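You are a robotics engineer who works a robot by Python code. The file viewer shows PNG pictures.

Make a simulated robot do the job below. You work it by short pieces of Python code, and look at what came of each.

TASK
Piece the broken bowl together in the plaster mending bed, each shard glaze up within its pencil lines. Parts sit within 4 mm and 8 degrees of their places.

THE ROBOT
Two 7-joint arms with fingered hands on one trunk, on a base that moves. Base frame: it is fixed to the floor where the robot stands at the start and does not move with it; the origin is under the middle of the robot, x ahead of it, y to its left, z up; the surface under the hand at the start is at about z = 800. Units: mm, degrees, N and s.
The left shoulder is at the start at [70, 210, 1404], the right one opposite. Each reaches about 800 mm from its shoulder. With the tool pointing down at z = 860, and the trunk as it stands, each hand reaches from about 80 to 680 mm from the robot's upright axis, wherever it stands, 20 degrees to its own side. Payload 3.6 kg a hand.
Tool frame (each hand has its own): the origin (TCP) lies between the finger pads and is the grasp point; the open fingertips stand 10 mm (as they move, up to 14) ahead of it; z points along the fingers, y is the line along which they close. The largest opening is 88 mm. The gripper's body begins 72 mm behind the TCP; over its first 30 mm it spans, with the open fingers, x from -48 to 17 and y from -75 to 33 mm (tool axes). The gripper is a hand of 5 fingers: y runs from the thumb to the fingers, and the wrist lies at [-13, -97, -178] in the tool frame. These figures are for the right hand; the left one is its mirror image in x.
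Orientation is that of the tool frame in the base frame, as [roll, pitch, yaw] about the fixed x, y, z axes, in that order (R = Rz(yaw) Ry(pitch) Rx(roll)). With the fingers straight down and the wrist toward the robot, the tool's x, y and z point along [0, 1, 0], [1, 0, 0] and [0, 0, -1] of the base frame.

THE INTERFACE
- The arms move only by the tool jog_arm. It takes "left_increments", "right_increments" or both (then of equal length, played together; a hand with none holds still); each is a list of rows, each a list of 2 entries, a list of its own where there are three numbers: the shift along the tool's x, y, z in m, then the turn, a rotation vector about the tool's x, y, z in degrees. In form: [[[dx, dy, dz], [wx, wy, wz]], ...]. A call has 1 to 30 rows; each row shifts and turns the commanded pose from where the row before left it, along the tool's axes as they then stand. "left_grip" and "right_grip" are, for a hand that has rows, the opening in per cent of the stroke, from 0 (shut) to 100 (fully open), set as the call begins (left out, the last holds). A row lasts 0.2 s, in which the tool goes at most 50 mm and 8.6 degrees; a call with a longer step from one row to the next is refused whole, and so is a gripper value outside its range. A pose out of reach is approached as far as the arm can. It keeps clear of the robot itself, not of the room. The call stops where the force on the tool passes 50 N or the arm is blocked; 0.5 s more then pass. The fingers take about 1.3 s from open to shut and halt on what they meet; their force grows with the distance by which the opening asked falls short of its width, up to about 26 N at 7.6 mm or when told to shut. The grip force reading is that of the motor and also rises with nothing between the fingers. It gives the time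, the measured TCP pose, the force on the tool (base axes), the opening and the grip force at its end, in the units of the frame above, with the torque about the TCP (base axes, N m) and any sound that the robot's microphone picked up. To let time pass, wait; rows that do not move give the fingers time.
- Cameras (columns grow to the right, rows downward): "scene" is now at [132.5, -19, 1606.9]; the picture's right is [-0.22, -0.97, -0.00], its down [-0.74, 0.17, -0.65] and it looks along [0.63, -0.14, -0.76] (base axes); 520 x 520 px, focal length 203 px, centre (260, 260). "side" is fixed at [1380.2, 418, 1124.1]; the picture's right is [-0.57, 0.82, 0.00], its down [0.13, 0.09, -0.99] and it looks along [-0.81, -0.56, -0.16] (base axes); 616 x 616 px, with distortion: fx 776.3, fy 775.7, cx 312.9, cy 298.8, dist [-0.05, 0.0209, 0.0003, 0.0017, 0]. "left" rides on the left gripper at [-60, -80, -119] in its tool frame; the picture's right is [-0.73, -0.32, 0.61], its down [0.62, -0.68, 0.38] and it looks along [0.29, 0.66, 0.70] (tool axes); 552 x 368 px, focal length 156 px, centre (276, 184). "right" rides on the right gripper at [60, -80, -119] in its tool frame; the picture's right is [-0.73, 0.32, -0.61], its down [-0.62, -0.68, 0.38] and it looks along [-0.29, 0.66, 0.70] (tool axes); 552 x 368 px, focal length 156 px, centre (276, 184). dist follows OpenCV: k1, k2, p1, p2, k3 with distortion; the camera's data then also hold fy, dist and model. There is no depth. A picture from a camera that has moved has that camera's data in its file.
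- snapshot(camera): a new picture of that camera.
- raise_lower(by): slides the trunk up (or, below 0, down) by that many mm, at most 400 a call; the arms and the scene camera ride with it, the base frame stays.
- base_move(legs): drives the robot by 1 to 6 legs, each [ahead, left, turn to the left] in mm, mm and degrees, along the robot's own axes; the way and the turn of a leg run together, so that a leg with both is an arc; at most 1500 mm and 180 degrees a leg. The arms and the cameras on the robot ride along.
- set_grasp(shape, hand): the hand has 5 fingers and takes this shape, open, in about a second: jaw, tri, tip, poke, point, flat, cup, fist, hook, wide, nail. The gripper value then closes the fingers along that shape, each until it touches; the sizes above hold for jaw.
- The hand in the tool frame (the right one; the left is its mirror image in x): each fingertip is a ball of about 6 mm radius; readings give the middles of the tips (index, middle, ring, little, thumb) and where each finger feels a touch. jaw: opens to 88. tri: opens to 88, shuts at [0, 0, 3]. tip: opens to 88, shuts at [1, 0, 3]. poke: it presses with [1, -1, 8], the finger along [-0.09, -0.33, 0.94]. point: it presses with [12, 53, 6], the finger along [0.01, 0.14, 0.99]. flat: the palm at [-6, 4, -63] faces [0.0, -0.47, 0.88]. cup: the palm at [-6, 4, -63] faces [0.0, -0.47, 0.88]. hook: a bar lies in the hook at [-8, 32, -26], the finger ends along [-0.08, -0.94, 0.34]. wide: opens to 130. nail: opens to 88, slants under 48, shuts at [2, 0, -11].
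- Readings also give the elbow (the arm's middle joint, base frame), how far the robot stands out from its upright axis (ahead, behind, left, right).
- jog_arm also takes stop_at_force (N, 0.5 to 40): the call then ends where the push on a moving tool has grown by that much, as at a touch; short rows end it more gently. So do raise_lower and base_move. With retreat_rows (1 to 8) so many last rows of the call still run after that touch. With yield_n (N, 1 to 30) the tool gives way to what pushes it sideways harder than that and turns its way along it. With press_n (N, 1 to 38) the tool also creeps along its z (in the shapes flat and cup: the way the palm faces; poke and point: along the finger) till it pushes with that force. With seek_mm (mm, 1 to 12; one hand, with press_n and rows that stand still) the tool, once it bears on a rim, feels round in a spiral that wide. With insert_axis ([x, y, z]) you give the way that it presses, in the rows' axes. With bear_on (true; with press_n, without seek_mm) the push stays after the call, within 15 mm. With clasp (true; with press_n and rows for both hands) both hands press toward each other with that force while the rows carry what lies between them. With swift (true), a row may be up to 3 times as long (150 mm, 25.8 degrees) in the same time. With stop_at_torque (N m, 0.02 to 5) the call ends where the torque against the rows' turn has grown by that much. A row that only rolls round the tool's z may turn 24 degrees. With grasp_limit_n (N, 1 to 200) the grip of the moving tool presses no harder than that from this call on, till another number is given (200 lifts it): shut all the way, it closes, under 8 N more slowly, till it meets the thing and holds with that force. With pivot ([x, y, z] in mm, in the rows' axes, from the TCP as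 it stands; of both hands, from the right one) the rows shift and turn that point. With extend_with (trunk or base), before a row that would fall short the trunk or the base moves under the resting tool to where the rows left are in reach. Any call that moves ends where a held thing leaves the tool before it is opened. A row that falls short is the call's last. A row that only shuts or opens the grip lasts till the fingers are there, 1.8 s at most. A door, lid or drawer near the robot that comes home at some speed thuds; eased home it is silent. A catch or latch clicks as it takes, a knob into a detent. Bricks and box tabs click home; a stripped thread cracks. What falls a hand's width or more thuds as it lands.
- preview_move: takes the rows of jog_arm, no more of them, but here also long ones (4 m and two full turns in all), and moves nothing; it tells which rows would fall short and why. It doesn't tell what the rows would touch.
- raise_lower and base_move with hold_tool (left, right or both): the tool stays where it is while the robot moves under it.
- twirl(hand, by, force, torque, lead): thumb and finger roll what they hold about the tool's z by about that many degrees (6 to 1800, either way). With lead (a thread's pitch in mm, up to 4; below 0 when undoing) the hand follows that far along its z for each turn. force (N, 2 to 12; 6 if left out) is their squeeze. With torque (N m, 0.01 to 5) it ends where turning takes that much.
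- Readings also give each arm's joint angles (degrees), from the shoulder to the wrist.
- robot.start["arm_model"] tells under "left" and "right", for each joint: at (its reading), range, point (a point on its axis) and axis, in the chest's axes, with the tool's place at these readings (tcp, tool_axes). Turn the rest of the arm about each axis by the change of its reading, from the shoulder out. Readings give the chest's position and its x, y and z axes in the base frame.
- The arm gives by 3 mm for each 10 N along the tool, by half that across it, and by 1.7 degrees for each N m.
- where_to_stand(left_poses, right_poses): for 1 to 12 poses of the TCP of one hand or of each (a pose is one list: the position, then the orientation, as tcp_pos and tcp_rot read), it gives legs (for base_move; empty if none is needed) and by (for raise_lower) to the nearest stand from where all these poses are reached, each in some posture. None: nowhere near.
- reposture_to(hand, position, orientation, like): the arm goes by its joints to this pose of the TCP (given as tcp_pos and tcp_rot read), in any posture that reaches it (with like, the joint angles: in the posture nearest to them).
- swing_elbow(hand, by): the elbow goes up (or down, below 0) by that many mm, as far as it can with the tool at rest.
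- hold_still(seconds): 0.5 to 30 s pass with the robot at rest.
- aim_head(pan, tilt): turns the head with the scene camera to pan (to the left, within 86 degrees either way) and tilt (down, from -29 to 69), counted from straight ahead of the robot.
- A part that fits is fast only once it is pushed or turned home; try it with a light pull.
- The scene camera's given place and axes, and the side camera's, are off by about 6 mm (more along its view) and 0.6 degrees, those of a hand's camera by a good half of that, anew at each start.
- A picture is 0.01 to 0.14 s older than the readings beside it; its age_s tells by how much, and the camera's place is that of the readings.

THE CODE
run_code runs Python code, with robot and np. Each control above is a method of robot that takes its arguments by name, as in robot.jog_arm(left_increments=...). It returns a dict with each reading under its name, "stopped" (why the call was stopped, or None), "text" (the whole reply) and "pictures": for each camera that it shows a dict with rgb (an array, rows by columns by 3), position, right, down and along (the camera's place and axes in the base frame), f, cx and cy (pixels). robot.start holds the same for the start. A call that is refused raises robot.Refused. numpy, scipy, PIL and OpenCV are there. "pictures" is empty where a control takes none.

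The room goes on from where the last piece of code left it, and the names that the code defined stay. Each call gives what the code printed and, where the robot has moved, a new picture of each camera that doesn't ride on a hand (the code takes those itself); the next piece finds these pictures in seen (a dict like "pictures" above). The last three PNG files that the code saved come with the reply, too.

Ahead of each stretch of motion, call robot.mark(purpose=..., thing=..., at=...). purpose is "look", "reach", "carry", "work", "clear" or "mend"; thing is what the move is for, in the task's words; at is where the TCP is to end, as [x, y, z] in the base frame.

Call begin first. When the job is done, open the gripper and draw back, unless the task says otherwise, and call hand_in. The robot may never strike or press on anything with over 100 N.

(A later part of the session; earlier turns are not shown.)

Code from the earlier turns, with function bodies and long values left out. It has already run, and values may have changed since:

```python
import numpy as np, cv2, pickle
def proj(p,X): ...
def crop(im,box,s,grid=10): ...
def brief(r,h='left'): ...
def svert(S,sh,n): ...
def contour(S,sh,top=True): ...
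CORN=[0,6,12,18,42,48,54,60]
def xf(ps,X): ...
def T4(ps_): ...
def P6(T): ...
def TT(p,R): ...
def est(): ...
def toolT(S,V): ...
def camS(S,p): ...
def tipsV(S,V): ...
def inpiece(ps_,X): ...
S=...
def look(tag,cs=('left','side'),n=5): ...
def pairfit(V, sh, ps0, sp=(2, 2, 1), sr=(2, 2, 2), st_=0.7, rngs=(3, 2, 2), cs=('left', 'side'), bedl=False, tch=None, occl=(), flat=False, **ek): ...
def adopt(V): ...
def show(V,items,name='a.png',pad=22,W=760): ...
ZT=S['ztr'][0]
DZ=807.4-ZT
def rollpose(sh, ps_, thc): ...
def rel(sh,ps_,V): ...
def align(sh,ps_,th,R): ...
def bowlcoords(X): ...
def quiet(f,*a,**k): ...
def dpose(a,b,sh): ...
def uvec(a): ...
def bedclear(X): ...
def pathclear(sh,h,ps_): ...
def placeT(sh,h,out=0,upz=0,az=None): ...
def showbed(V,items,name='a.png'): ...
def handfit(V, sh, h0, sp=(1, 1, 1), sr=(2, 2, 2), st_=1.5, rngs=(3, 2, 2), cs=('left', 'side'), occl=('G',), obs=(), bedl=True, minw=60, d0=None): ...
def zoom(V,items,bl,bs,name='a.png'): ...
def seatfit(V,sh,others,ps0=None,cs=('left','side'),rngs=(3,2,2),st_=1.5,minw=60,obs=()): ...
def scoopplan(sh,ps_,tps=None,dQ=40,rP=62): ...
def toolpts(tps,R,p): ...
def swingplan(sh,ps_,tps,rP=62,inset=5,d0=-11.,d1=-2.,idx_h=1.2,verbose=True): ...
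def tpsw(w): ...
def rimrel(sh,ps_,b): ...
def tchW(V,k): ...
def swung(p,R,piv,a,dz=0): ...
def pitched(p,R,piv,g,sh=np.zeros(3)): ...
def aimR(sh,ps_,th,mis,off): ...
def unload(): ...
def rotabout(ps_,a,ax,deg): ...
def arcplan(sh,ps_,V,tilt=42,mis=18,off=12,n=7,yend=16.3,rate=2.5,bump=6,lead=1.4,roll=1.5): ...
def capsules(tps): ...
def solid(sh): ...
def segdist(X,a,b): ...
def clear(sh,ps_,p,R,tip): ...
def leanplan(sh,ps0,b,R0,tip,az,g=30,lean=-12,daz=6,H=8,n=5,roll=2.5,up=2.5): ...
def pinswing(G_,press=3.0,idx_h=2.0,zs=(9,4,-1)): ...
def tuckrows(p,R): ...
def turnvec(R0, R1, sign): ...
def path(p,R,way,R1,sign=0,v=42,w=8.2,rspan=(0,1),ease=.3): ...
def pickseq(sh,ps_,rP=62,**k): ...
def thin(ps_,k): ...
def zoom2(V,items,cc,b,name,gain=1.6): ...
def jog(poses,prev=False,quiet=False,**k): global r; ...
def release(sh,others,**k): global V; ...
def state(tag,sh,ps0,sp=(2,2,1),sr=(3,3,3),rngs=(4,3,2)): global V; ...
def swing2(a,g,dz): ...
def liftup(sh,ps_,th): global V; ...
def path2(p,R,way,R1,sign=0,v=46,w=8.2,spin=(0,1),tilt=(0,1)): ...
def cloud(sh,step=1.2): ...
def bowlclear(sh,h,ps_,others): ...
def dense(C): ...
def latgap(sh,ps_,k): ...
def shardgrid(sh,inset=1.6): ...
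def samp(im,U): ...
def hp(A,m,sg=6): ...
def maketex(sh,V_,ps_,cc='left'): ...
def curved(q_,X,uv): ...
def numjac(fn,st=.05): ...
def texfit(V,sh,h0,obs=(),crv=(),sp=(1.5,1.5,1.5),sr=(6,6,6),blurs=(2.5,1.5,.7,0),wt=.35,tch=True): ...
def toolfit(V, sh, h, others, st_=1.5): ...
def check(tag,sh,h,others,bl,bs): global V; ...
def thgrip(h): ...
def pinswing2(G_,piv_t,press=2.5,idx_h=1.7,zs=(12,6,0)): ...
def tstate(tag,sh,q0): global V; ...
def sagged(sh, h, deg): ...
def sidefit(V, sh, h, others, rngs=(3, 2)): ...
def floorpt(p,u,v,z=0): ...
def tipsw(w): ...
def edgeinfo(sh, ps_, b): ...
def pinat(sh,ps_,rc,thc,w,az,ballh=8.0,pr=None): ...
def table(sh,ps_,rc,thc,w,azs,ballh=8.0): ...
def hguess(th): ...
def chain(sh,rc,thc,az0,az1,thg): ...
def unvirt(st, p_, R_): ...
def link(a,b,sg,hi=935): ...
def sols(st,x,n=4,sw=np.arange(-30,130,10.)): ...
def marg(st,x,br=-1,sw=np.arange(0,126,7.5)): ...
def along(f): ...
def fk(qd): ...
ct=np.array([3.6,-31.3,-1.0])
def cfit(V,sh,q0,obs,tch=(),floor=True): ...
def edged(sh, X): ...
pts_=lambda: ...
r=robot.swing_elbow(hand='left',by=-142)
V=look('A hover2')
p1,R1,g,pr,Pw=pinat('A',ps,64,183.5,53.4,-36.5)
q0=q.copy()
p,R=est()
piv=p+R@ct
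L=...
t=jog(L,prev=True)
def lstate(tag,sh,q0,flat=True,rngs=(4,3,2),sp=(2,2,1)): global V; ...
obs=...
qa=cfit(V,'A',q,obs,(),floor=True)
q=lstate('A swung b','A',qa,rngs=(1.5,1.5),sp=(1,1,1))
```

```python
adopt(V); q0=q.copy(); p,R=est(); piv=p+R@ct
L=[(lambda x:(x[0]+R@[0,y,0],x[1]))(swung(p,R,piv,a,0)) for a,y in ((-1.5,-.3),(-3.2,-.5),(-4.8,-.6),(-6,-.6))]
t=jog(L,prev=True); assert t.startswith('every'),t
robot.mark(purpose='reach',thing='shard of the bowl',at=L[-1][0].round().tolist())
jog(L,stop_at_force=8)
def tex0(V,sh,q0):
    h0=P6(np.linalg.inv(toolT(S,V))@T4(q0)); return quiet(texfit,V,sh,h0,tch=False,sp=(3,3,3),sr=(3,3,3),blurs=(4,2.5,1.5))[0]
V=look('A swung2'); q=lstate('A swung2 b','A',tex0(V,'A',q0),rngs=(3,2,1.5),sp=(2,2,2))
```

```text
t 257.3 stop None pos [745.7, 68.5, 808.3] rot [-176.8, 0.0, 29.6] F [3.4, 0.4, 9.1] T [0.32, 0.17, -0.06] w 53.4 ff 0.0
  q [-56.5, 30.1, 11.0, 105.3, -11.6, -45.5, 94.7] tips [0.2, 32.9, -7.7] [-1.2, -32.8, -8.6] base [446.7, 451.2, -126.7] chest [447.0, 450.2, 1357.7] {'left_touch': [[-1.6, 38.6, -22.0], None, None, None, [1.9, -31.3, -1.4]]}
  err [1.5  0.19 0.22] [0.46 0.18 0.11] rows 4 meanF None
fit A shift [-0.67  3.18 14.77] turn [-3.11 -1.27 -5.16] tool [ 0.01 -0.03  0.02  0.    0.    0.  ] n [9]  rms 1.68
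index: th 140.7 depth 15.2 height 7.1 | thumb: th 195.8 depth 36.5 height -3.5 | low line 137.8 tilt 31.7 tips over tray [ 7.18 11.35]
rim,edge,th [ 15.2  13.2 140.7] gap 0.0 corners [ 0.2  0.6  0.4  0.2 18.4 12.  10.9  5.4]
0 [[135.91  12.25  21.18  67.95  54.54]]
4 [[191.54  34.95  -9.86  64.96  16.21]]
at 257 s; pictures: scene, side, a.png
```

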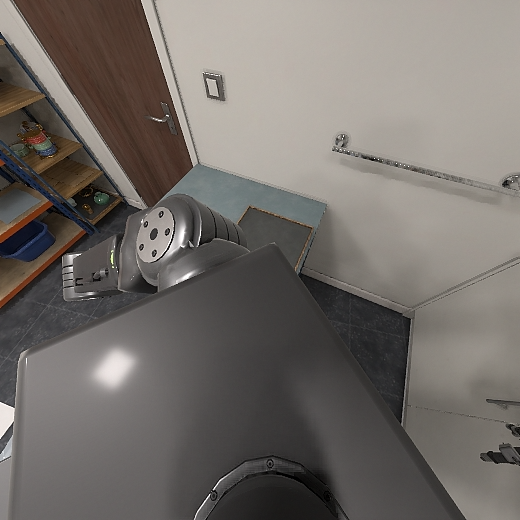

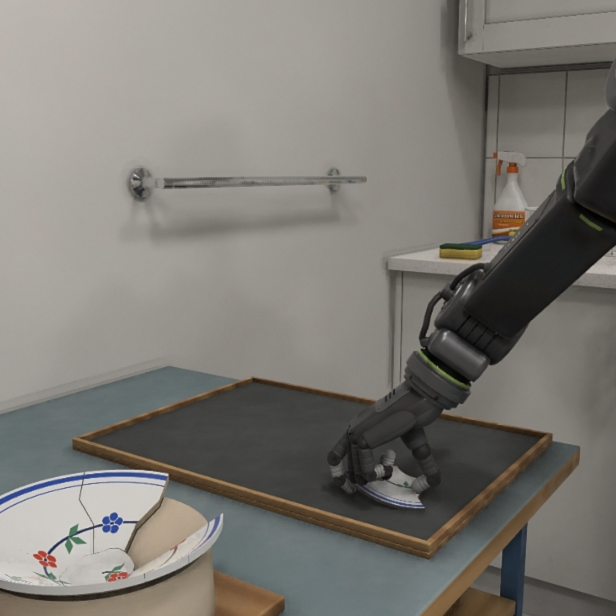

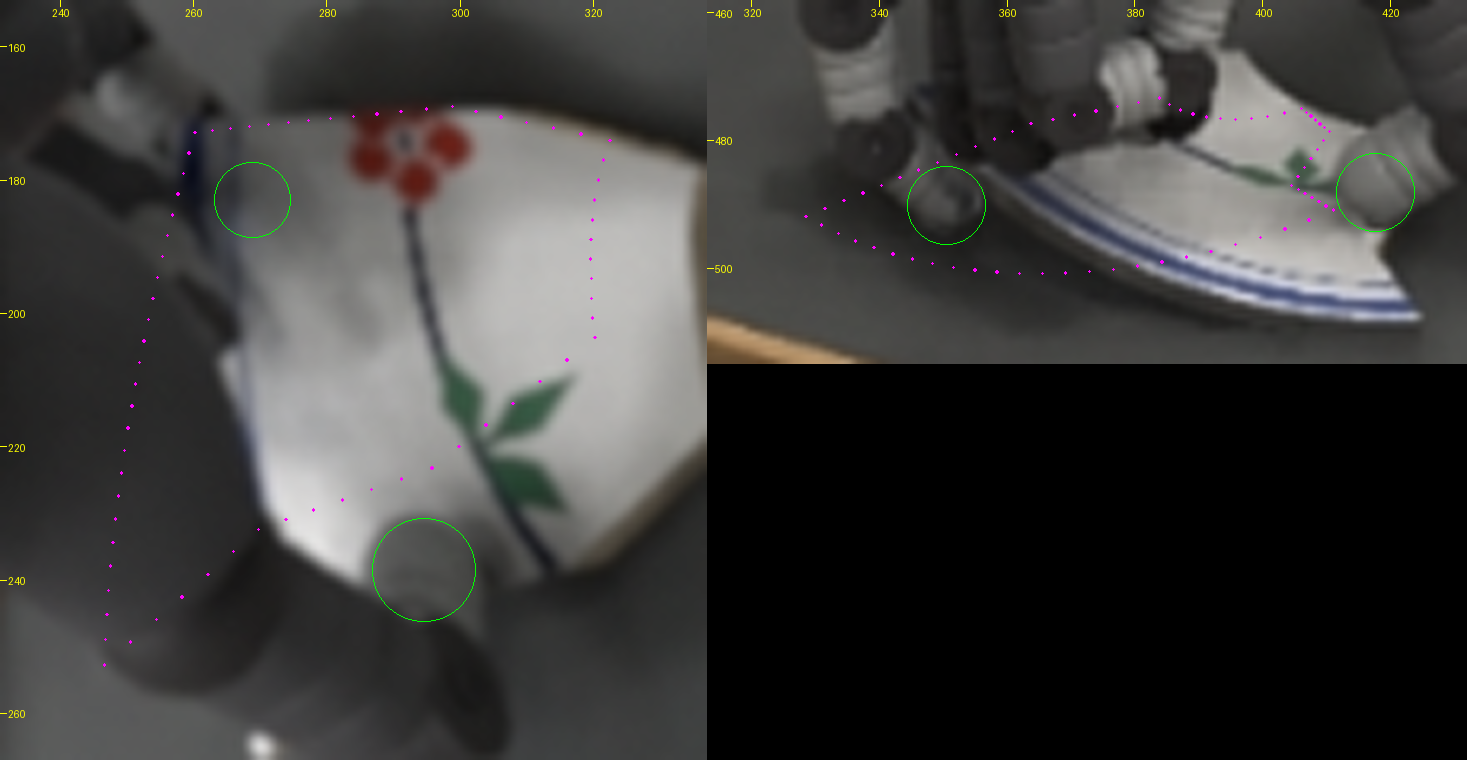

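```python
q=lstate('A swung2 c','A',rollpose('A',q0,185),rngs=(4,3,2,1.5),sp=(2,2,1))
```

```text
fit A shift [-0.15 -0.98  0.21] turn [-0.39 -0.18 -0.5 ] tool [ 0.    0.02 -0.05 -0.   -0.    0.  ] n [22]  rms 0.26
index: th 139.3 depth 3.1 height -7.7 | thumb: th 185.3 depth 31.3 height 11.4 | low line 185.8 tilt 31.7 tips over tray [ 7.24 11.44]
rim,edge,th [  1.9   7.4 139.3] gap 15.9 corners [ 6.4 12.6 16.  19.3  0.1  0.   0.2  0. ]
0 [[132.46  -2.17   2.1   90.25  45.9 ]]
4 [[184.48  28.17   4.16  63.36  31.69]]
at 257 s; pictures: a.png
```

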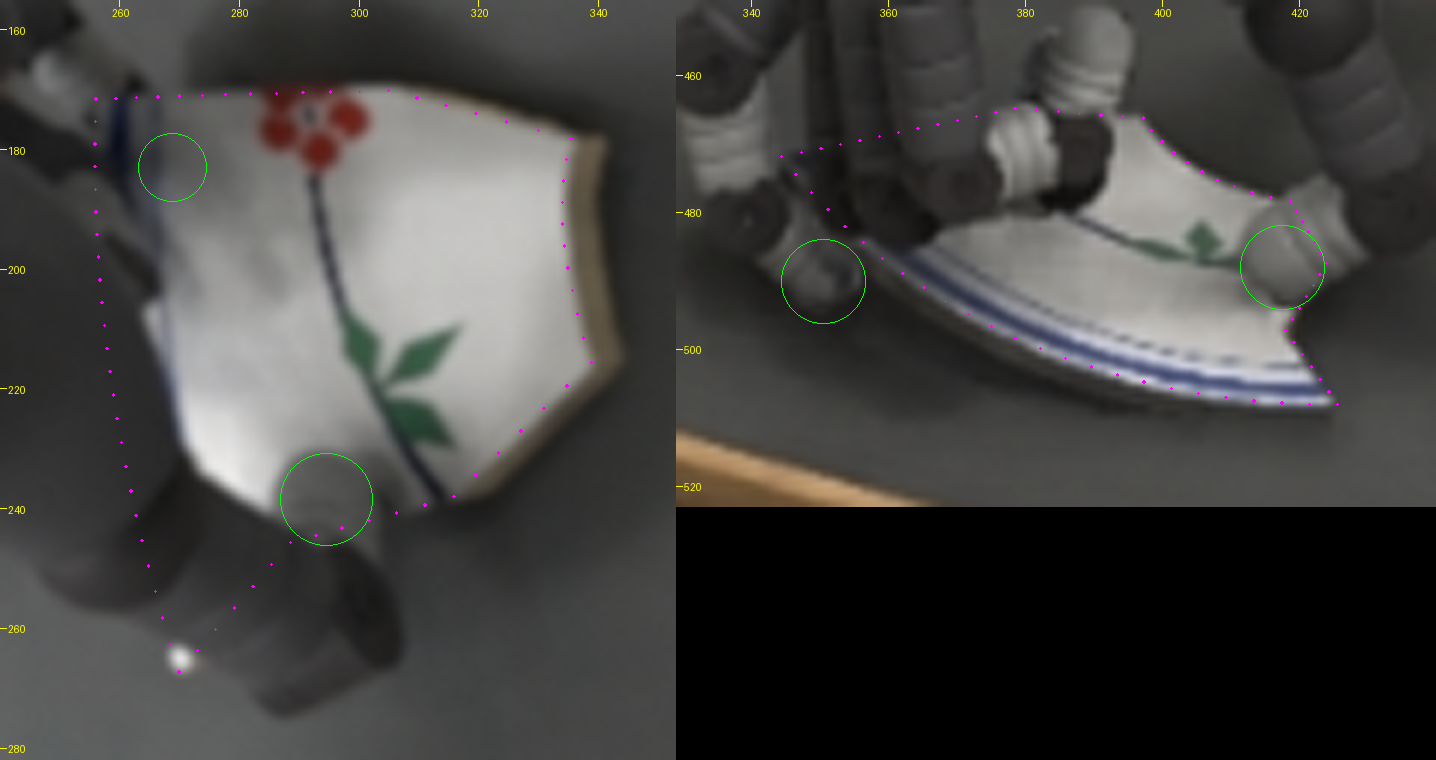

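```python
adopt(V); q0=q.copy(); p,R=est()
L=[(p+R@np.array([0,y,z]),R) for y,z in ((-.7,.1),(-1.4,.3),(-1.8,.3))]
robot.mark(purpose='reach',thing='shard of the bowl',at=L[-1][0].round().tolist())
jog(L,left_grip=45,grasp_limit_n=4)
q=lstate('A tucked','A',P6(TT(R@[0,-2.5,0],np.eye(3))@T4(q0)),rngs=(5,4,3,2,1.5),sp=(3,3,1))
```

```text
t 258.5 stop None pos [744.1, 70.1, 807.3] rot [-177.1, 0.2, 29.7] F [-0.2, -1.5, 3.5] T [0.12, 0.03, 0.01] w 42.9 ff 4.3
  q [-56.4, 29.4, 10.9, 105.1, -12.7, -45.3, 94.9] tips [-0.5, 28.2, -10.0] [1.2, -27.2, -11.4] base [446.7, 451.1, -126.7] chest [447.6, 448.9, 1359.1] {'left_touch': [[0.4, 31.9, -18.7], [7.8, 27.1, -19.1], None, None, [2.8, -23.5, -4.0]]}
  err [ 0.42  0.39 -1.1 ] [-0.05  0.12  0.15] rows 3 meanF None
fit A shift [-0.15 -1.    0.68] turn [-1.37 -0.73 -2.28] tool [ 0.    0.01 -0.16 -0.   -0.    0.  ] n [21]  rms 0.39
index: th 142.1 depth 5.2 height -5.5 | thumb: th 180.2 depth 28.5 height 12.8 | low line 188.8 tilt 31.7 tips over tray [ 9.03 13.21]
rim,edge,th [  4.3  12.  142.1] gap 16.0 corners [ 7.  13.8 17.6 21.3  0.1  0.1  0.1  0. ]
0 [[138.62   0.49   0.73  88.71  43.33]]
1 [[143.58  -1.94   4.32  88.88  47.66]]
4 [[178.05  26.37   5.    64.45  33.35]]
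at 259 s; pictures: scene, side, a.png
```

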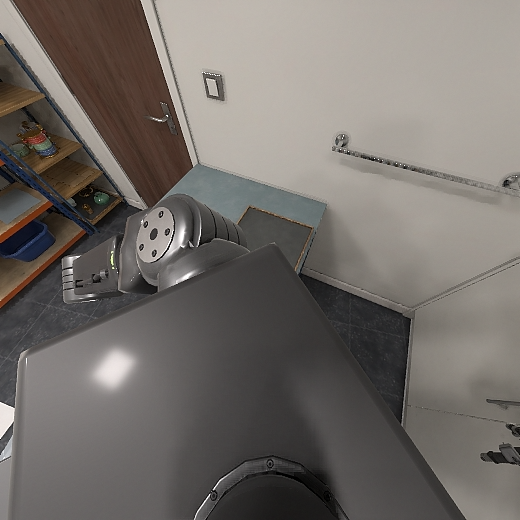

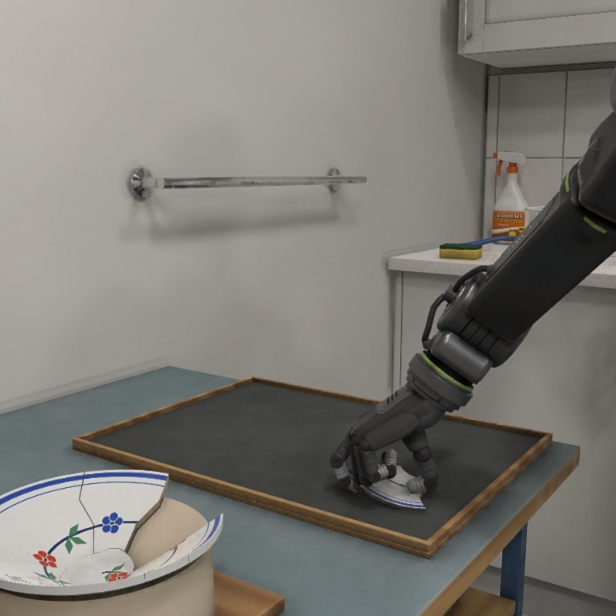

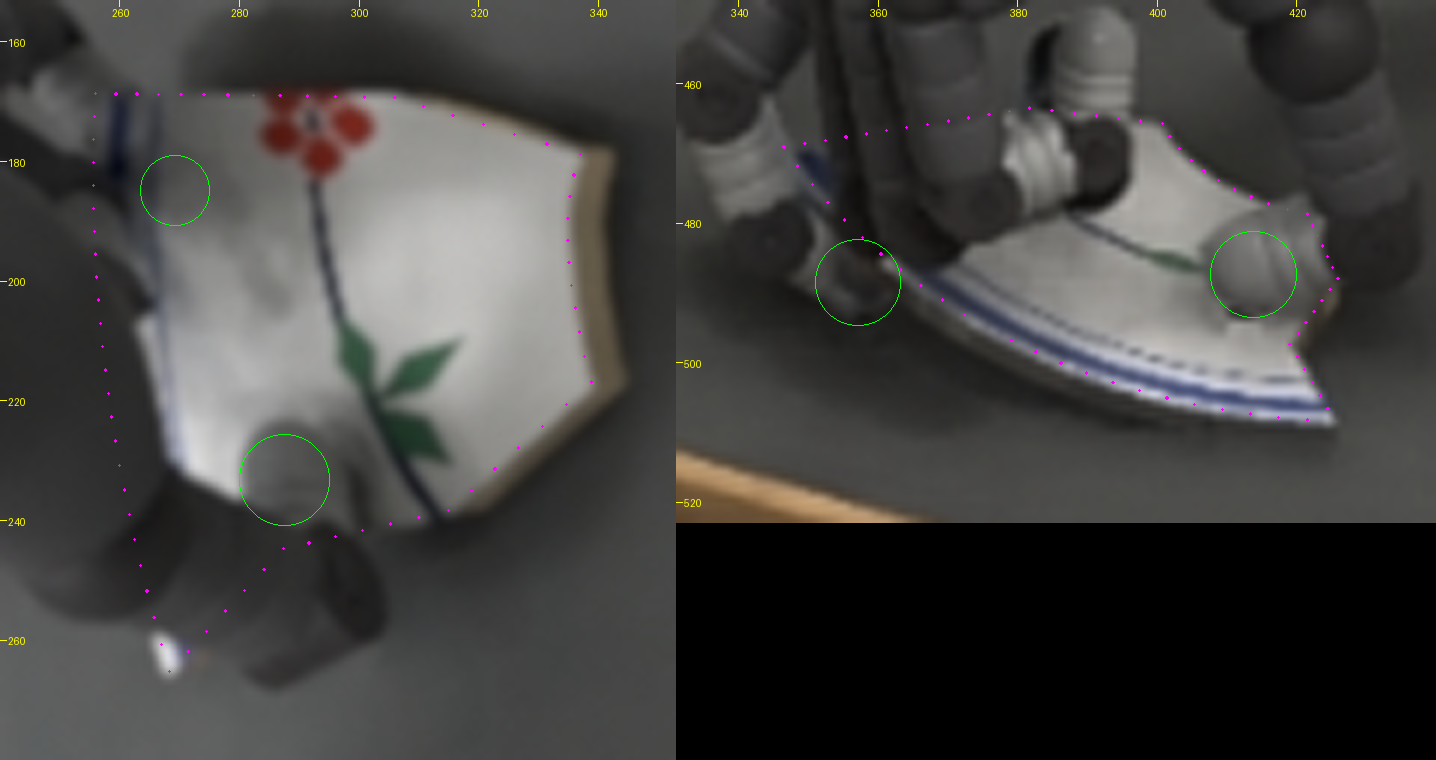

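```python
adopt(V); q0=q.copy(); p,R=est(); tip=np.array([-0.3,28.6,-10.2]); ball=p+R@tip
az=np.degrees(np.arctan2(R[1,1],R[0,1])); print(az)
L,q1=leanplan('A',q0,ball,R,tip,az,g=33,lean=-15,daz=7,H=7,n=6,roll=3,up=.5)
unload()
t=jog(L+[(L[-1][0]+L[-1][1]@[0,13,0],L[-1][1]),(L[-1][0]+L[-1][1]@[0,13,0]+[-15,0,50],L[-1][1])],prev=True); assert t.startswith('every'),t
robot.mark(purpose='reach',thing='shard of the bowl',at=L[-1][0].round().tolist())
jog(L,left_grip=53,grasp_limit_n=4)
V=look('A lean'); show(V,[xf(q1,contour(S,'A'))],pad=35)
```

```text
-60.40003835786844
tilt 31 mis,off [31. 31.] ball 17.572170727729713 knuckles [23.69 27.45 34.39]
t 260.5 stop None pos [736.3, 70.0, 832.4] rot [-146.4, 12.7, 44.6] F [-0.1, -0.2, -0.9] T [-0.01, 0.02, 0.0] w 48.0 ff 0.0
  q [-66.1, 47.5, 16.4, 99.4, 53.4, -29.3, 76.3] tips [0.1, 28.7, -10.8] [0.3, -29.7, -10.8] base [446.7, 451.1, -126.7] chest [447.3, 448.8, 1358.6] {'left_touch': [[1.0, 28.1, -13.7], [7.5, 31.7, -19.6], None, None, None]}
  err [-0.02 -0.69  0.18] [-0.33 -0.1  -0.23] rows 6 meanF None
at 261 s; pictures: scene, side, a.png
```

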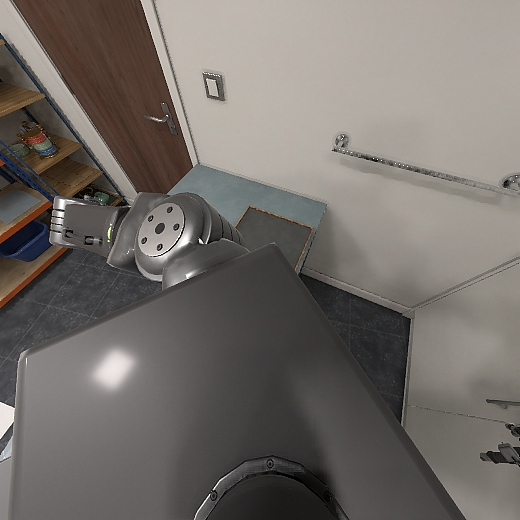

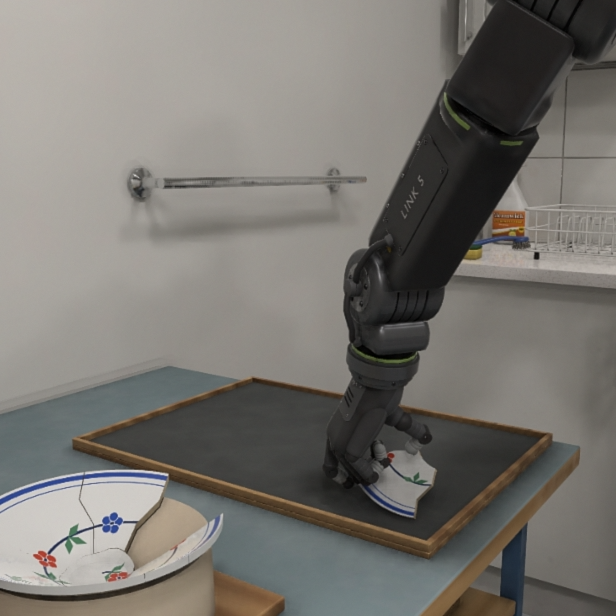

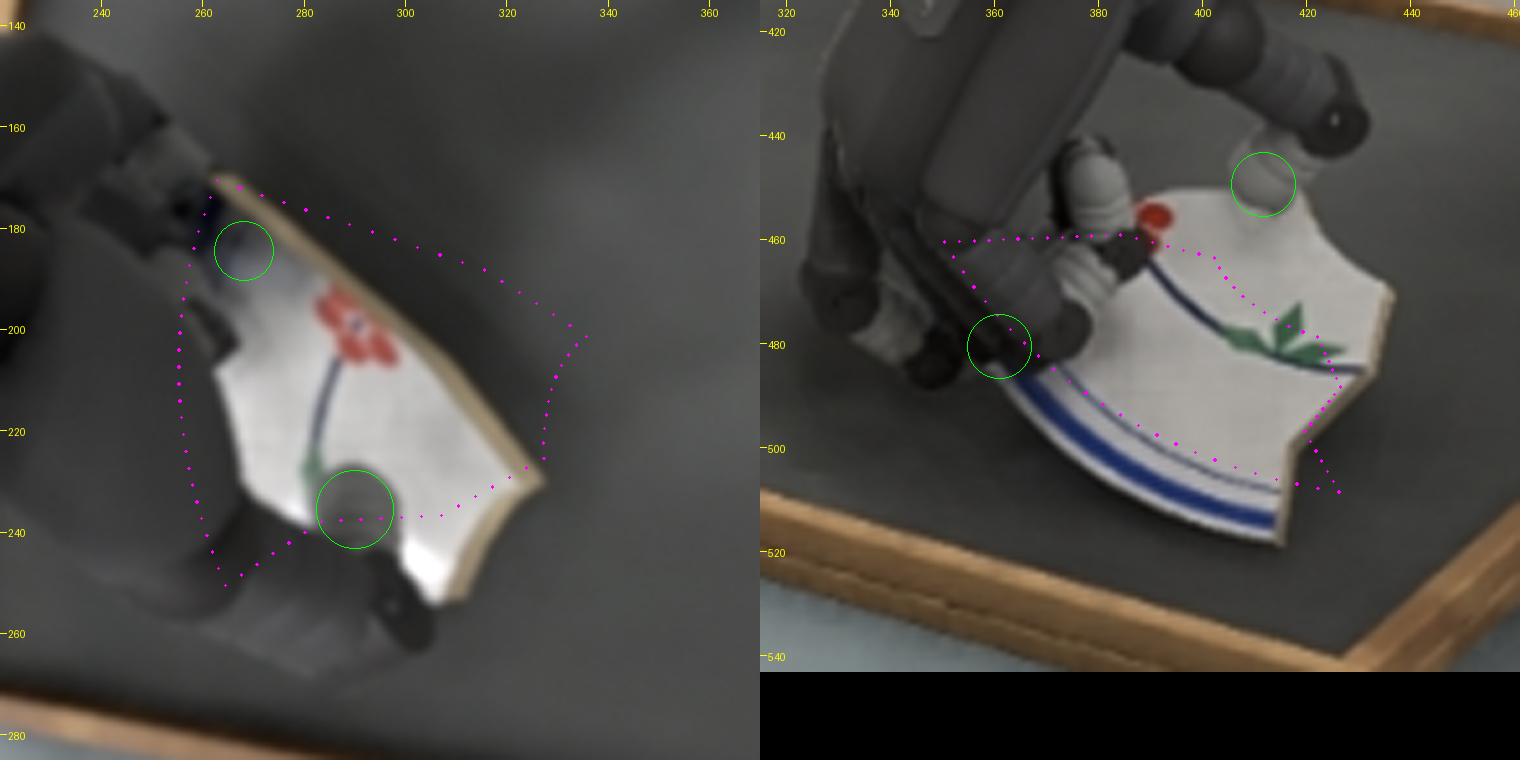

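```python
obs=[('left','Rr',(261.3,171)),('left','Ri',(323,230.7)),('left','Rib',(327.7,229.8)),('left','Li',(307,254.3)),('side','Lr',(413.7,517.7)),('side','Li',(435,469))]
q=cfit(V,'A',q1,obs,((0,0.),(1,4.85)))
print((xf(q,contour(S,'A',False))[:,2]-ZT)[CORN].round(), edged('A',inpiece(q,np.array([tipsV(S,V)[0],tchW(V,0),tchW(V,1),tipsV(S,V)[1]]))).round(1),align('A',q,143,toolT(S,V)[:3,:3]))
q0=q.copy(); p,R=est()
L=[(p+R@np.array([0,y,0])+[0,0,u],R) for y,u in ((1.8,.4),(3.6,.8),(5.4,1.2),(7,1.6),(8.5,2),(9.8,2.3),(11,2.6),(11.8,2.8),(12,3),(12,3),(12,3))]
t=jog(L,prev=True); assert t.startswith('every'),t
robot.mark(purpose='reach',thing='shard of the bowl',at=L[-1][0].round().tolist())
jog(L,left_grip=0,grasp_limit_n=7)
V=look('A closed'); show(V,[xf(q1,contour(S,'A'))],pad=35)
```

```text
res [ 0.8 -0.5 -0.7 -0.  -0.4  0.8  0.3 -1.6  0.7  0.3  0.6 -0.3 -0.4 -0.1  0.4]
[33. 34. 30. 26.  1.  8. 16. 24.] [[141.    6.1  -3.2  13.9]
 [140.8   5.1  -0.3  13.5]
 [142.9  -2.2   4.8  17. ]
 [145.6  56.3  26.5  14.5]] (np.float64(59.521100456912464), np.float64(27.03118702050517))
t 263.4 stop None pos [742.4, 62.7, 829.4] rot [-146.4, 12.6, 44.6] F [-0.7, 0.7, -0.2] T [0.0, 0.0, -0.01] w 20.2 ff 7.1
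  q [-60.2, 37.7, 23.3, 97.7, 56.1, -39.0, 62.1] tips [-2.0, 17.4, -10.4] [-1.5, -11.0, -14.2] base [446.7, 451.1, -126.7] chest [447.3, 447.8, 1356.6] {'left_touch': [[0.5, 15.3, -12.7], [6.7, 21.8, -19.9], None, None, [-7.1, -6.5, -8.3]]}
  err [0.18 0.35 0.85] [-0.18 -0.13 -0.18] rows 11 meanF [-0.2, -0.28, -0.16]
at 263 s; pictures: scene, side, a.png
```

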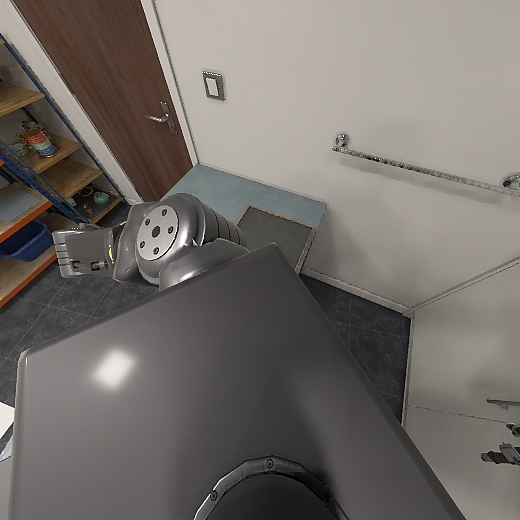

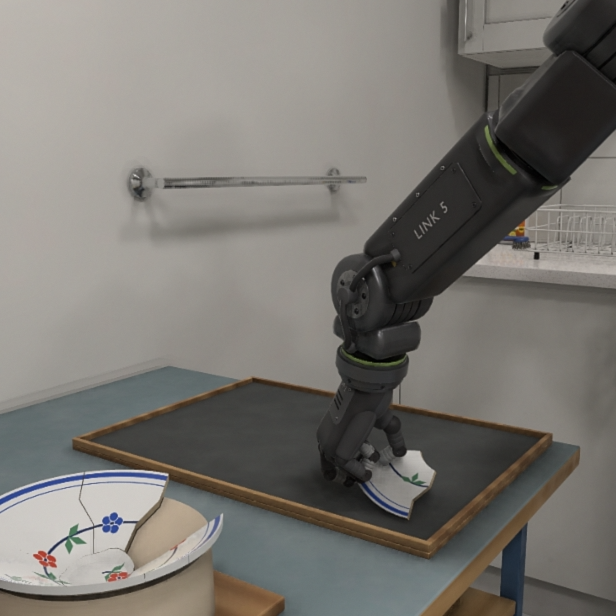

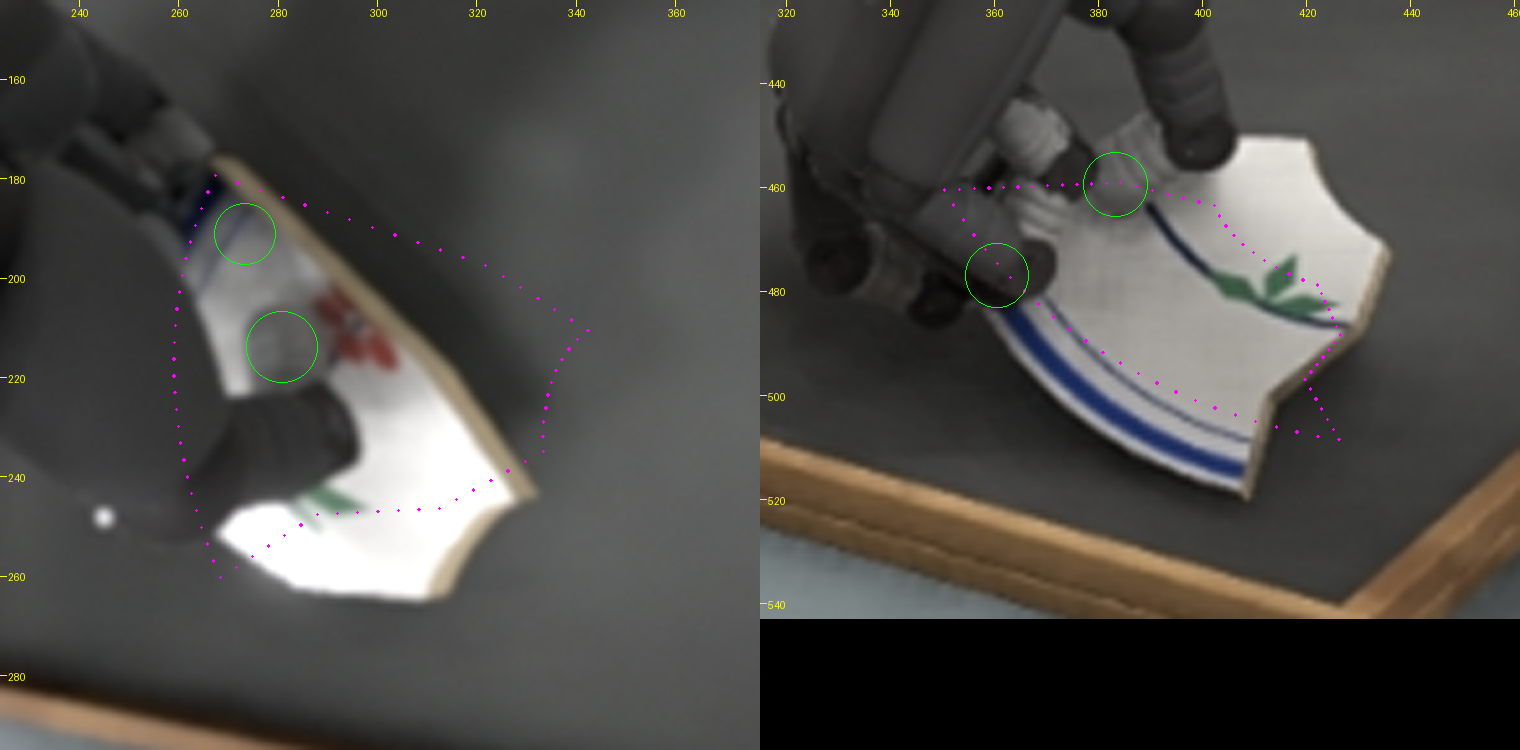

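```python
brief(r)
print(q0,q1)
```

```text
t 263.4 stop None pos [742.4, 62.7, 829.4] rot [-146.4, 12.6, 44.6] F [-0.7, 0.7, -0.2] T [0.0, 0.0, -0.01] w 20.2 ff 7.1
  q [-60.2, 37.7, 23.3, 97.7, 56.1, -39.0, 62.1] tips [-2.0, 17.4, -10.4] [-1.5, -11.0, -14.2] base [446.7, 451.1, -126.7] chest [447.3, 447.8, 1356.6] {'left_touch': [[0.5, 15.3, -12.7], [6.7, 21.8, -19.9], None, None, [-7.1, -6.5, -8.3]]}
[  1.34   0.06   2.83 684.8  102.88 851.13] [ -0.69  -0.4   -2.75 665.29  70.27 819.1 ]
at 263 s; pictures: none, as the robot has not moved
```

```python
V=look('A wedged'); show(V,[xf(q0,contour(S,'A')),xf(q1,contour(S,'A'))],pad=30); print(V['r']['left_gripper_width'])
```

```text
20.2
at 263 s; pictures: a.png
```

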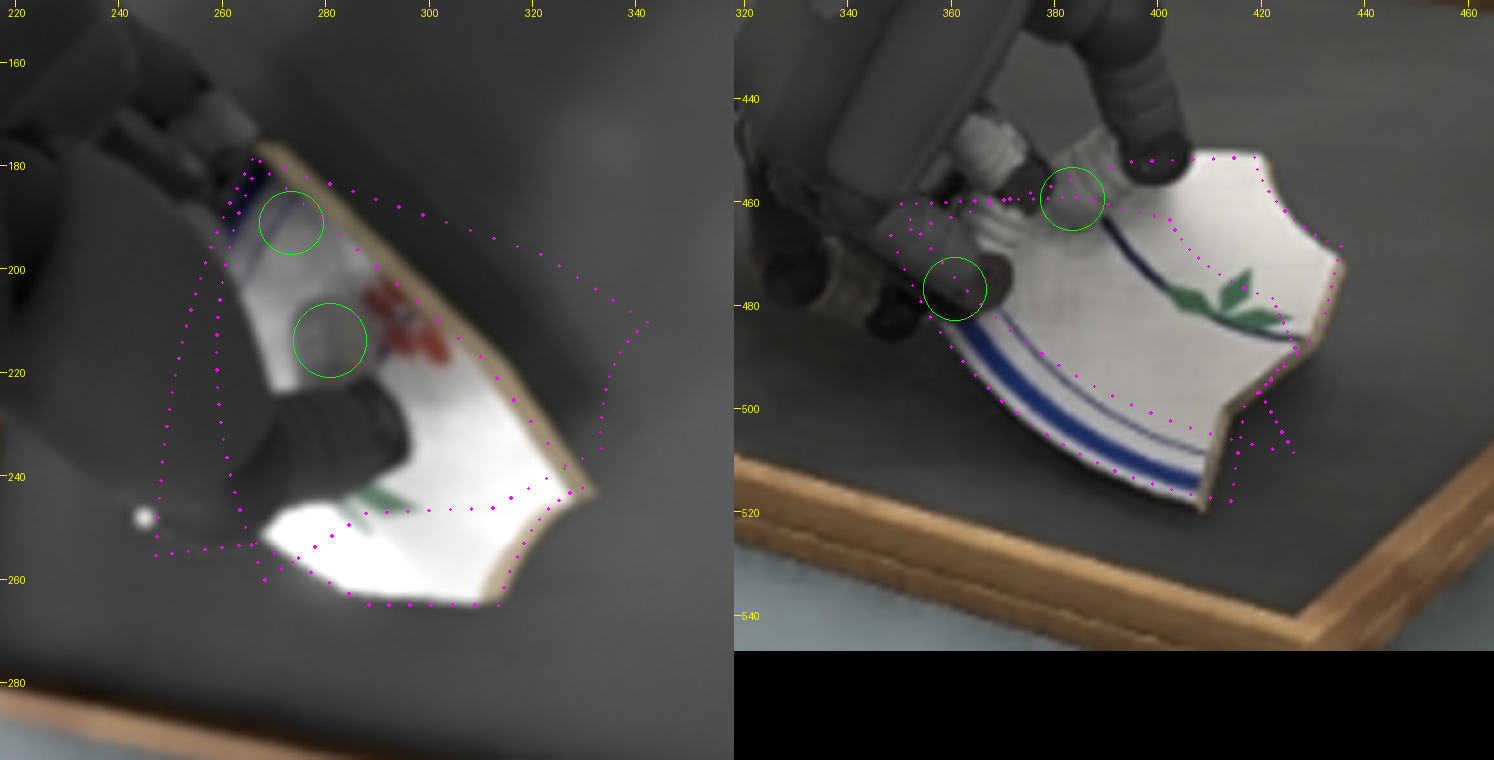

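```python
p,R=est()
L=[(p+R[:,1]*a,R) for a in (.8,1.6,2.2,2.5,2.5)]
print(jog(L,prev=True))
robot.mark(purpose='reach',thing='last shard of the bowl (close the pinch)',at=L[-1][0].round().tolist())
jog(L,left_grip=0,grasp_limit_n=10)
V=look('A pinch'); show(V,[xf(q0,contour(S,'A'))],pad=30)
```

```text
every row is in reach
left fingertips at the last pose, as now bent (base frame): [[756.0, 44.0, 826.0], [772.0, 54.0, 865.0], [784.0, 63.0, 868.0], [793.0, 69.0, 869.0], [744.0, 62.0, 843.0]]
t 265.5 stop None pos [745.2, 61.4, 825.9] rot [-146.3, 12.6, 44.5] F [0.5, 0.2, 1.2] T [0.04, 0.04, -0.01] w 7.2 ff 10.4
  q [-59.5, 38.1, 22.9, 96.4, 56.9, -38.8, 61.3] tips [-3.7, 9.8, -10.7] [-3.0, -6.3, -13.0] base [446.7, 451.1, -126.7] chest [447.3, 447.9, 1356.6] {'left_touch': [[-1.9, 8.5, -13.1], None, None, None, [-3.7, -2.1, -6.9]]}
  err [ 1.99  0.33 -1.39] [-0.05 -0.03 -0.25] rows 5 meanF None
at 265 s; pictures: scene, side, a.png
```

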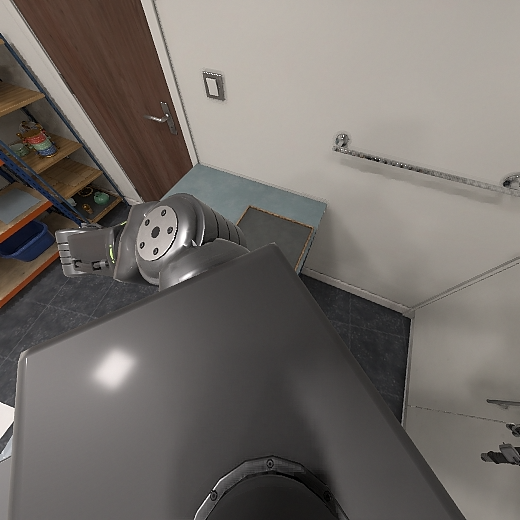

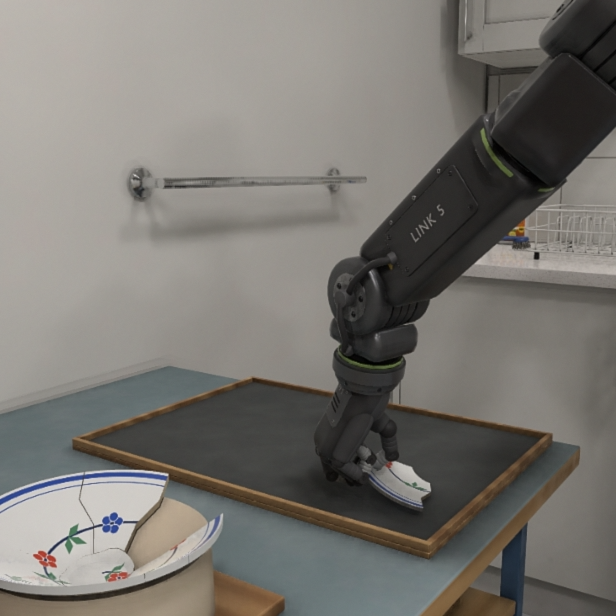

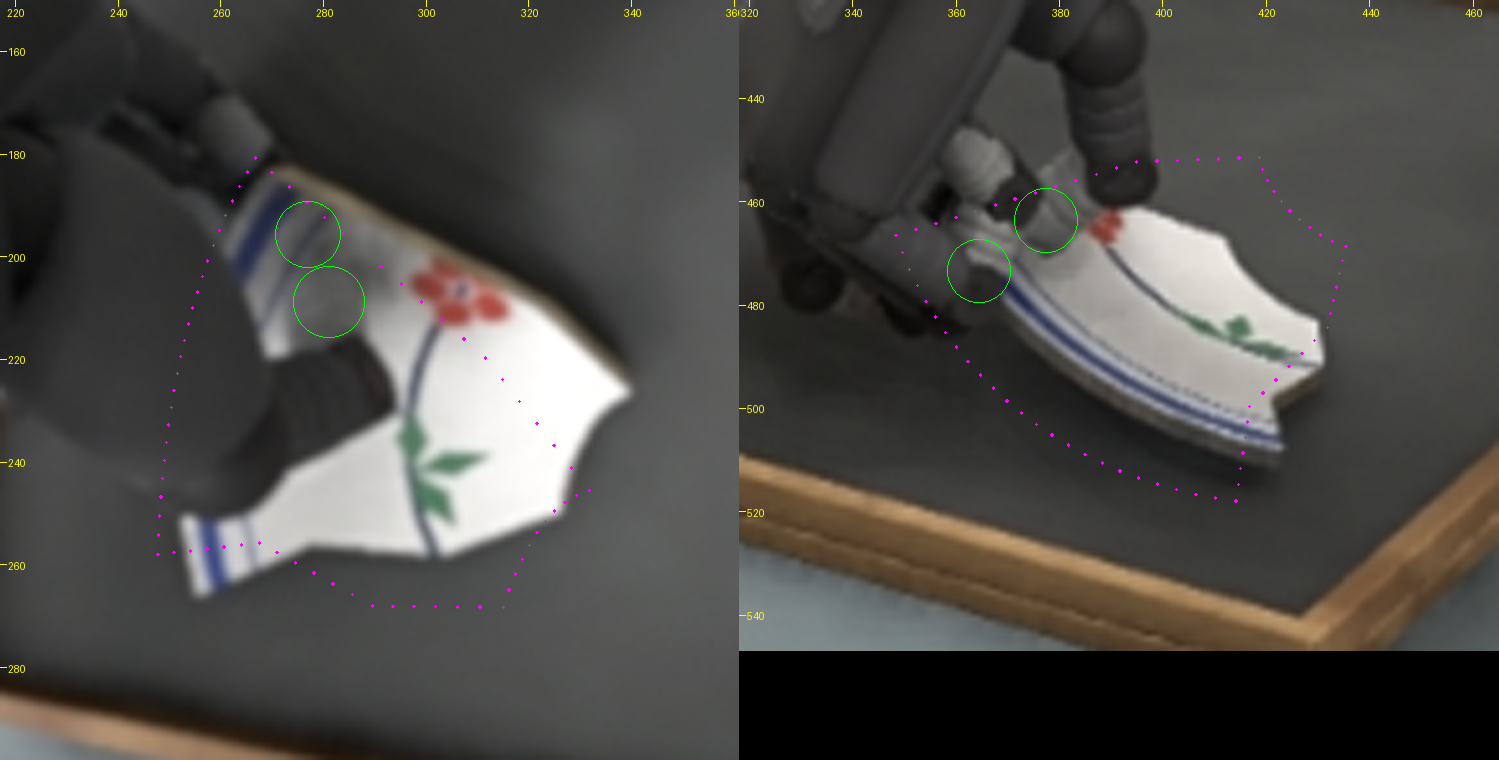

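```python
for n in ('Lr','Rr','Li','Ri'):
    print(n,[proj(camS(S,V[c]),xf(q0,svert(S,'A',n)[None]))[0].round(1) for c in ('left','side')])
obs=[('left','Lr',(255,266.5)),('left','Rr',(270,185)),('left','Li',(326.5,250)),('left','Ri',(340,226.5)),('side','Lr',(423.5,507.5)),('side','Li',(430.5,483.5)),('side','Ri',(412,467))]
q=cfit(V,'A',q0,obs,((0,0.),(4,4.85)),floor=False)
print(edged('A',inpiece(q,pts_())).round(1)); print((xf(q,contour(S,'A',False))[:,2]-ZT)[CORN].round(1))
show(V,[xf(q,contour(S,'A'))],pad=20)
```

```text
Lr [array([247.7, 258. ]), array([414.1, 517.9])]
Rr [array([266.7, 180.7]), array([348.4, 466.6])]
Li [array([314.9, 268.3]), array([435.3, 468.8])]
Ri [array([331.8, 245.6]), array([418.7, 451.4])]
res [ 1.7 -0.1 -0.3 -1.7 -0.7 -0.3 -0.9  0.7  0.5  0.1 -0.1 -0.9  1.   0.8 -0.9 -0. ]
[[139.6   9.6  -3.1  11.9]
 [140.4   7.9  -0.6  12.9]
 [140.7  16.2  11.7  13.4]
 [141.5  18.9   4.8  14.2]]
[ 8.9 18.8 25.9 32.8  6.   4.8  2.3  0.9]
at 265 s; pictures: a.png
```

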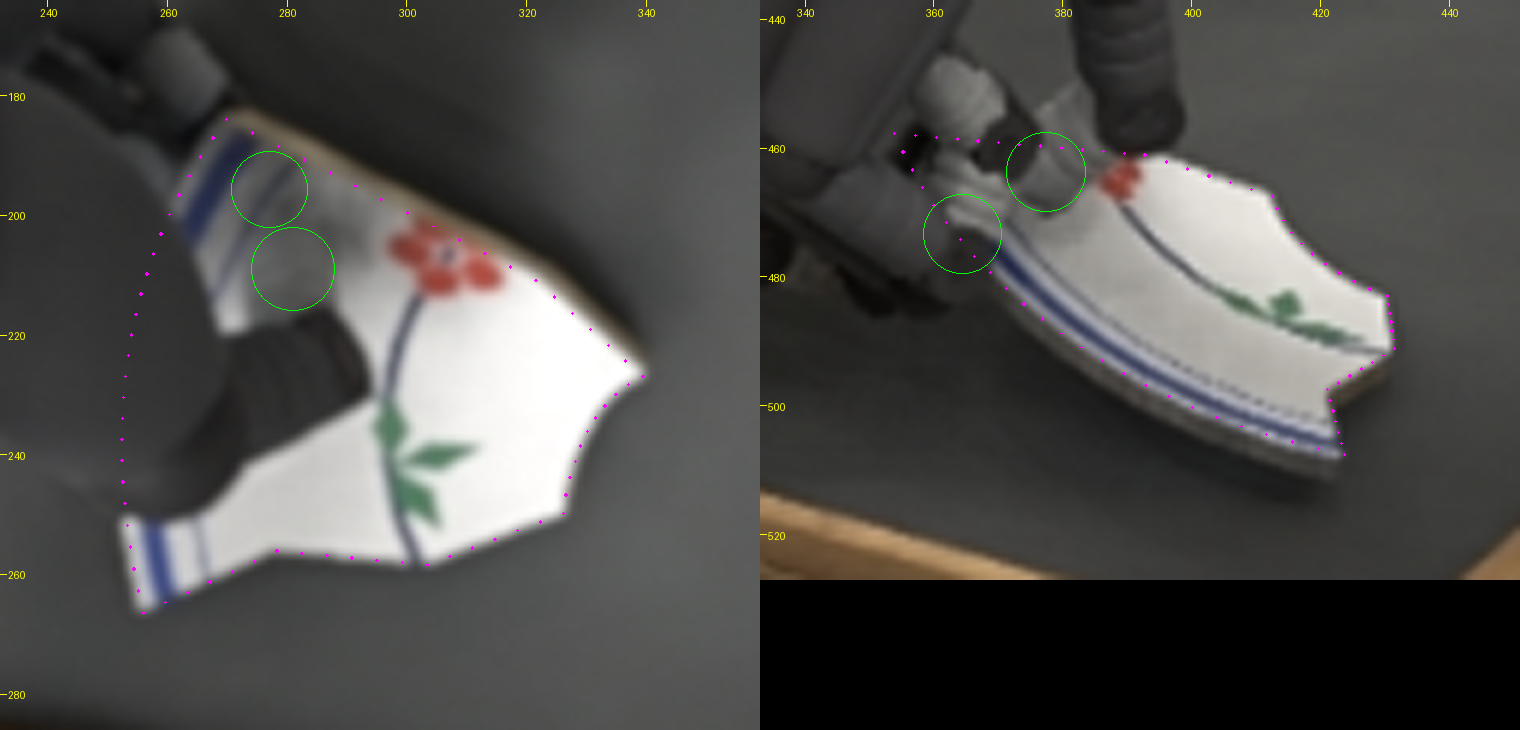

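```python
qA=q.copy(); hA0=P6(np.linalg.inv(toolT(S,V))@T4(q))
g1=liftup('A',q,141)
qq=P6(toolT(S,V)@T4(hA0)); show(V,[xf(qq,contour(S,'A'))],pad=25)
```

```text
t 267.4 stop None pos [728.7, 67.0, 874.7] rot [-146.5, 12.6, 44.7] F [-0.7, 0.0, -0.4] T [0.0, -0.02, -0.01] w 4.3 ff 11.3
  q [-60.1, 27.7, 34.5, 108.9, 52.3, -53.2, 58.9] tips [-3.0, 9.5, -11.5] [-2.4, -4.7, -12.1] base [446.7, 451.1, -126.7] chest [448.2, 449.1, 1358.4] {'left_touch': [[-0.1, 3.5, -9.5], None, None, None, [-0.8, -1.4, -8.7]]}
  err [ 0.33  0.35 -2.26] [-0.18 -0.17  0.02] rows 7 meanF None
at 267 s; pictures: scene, side, a.png
```

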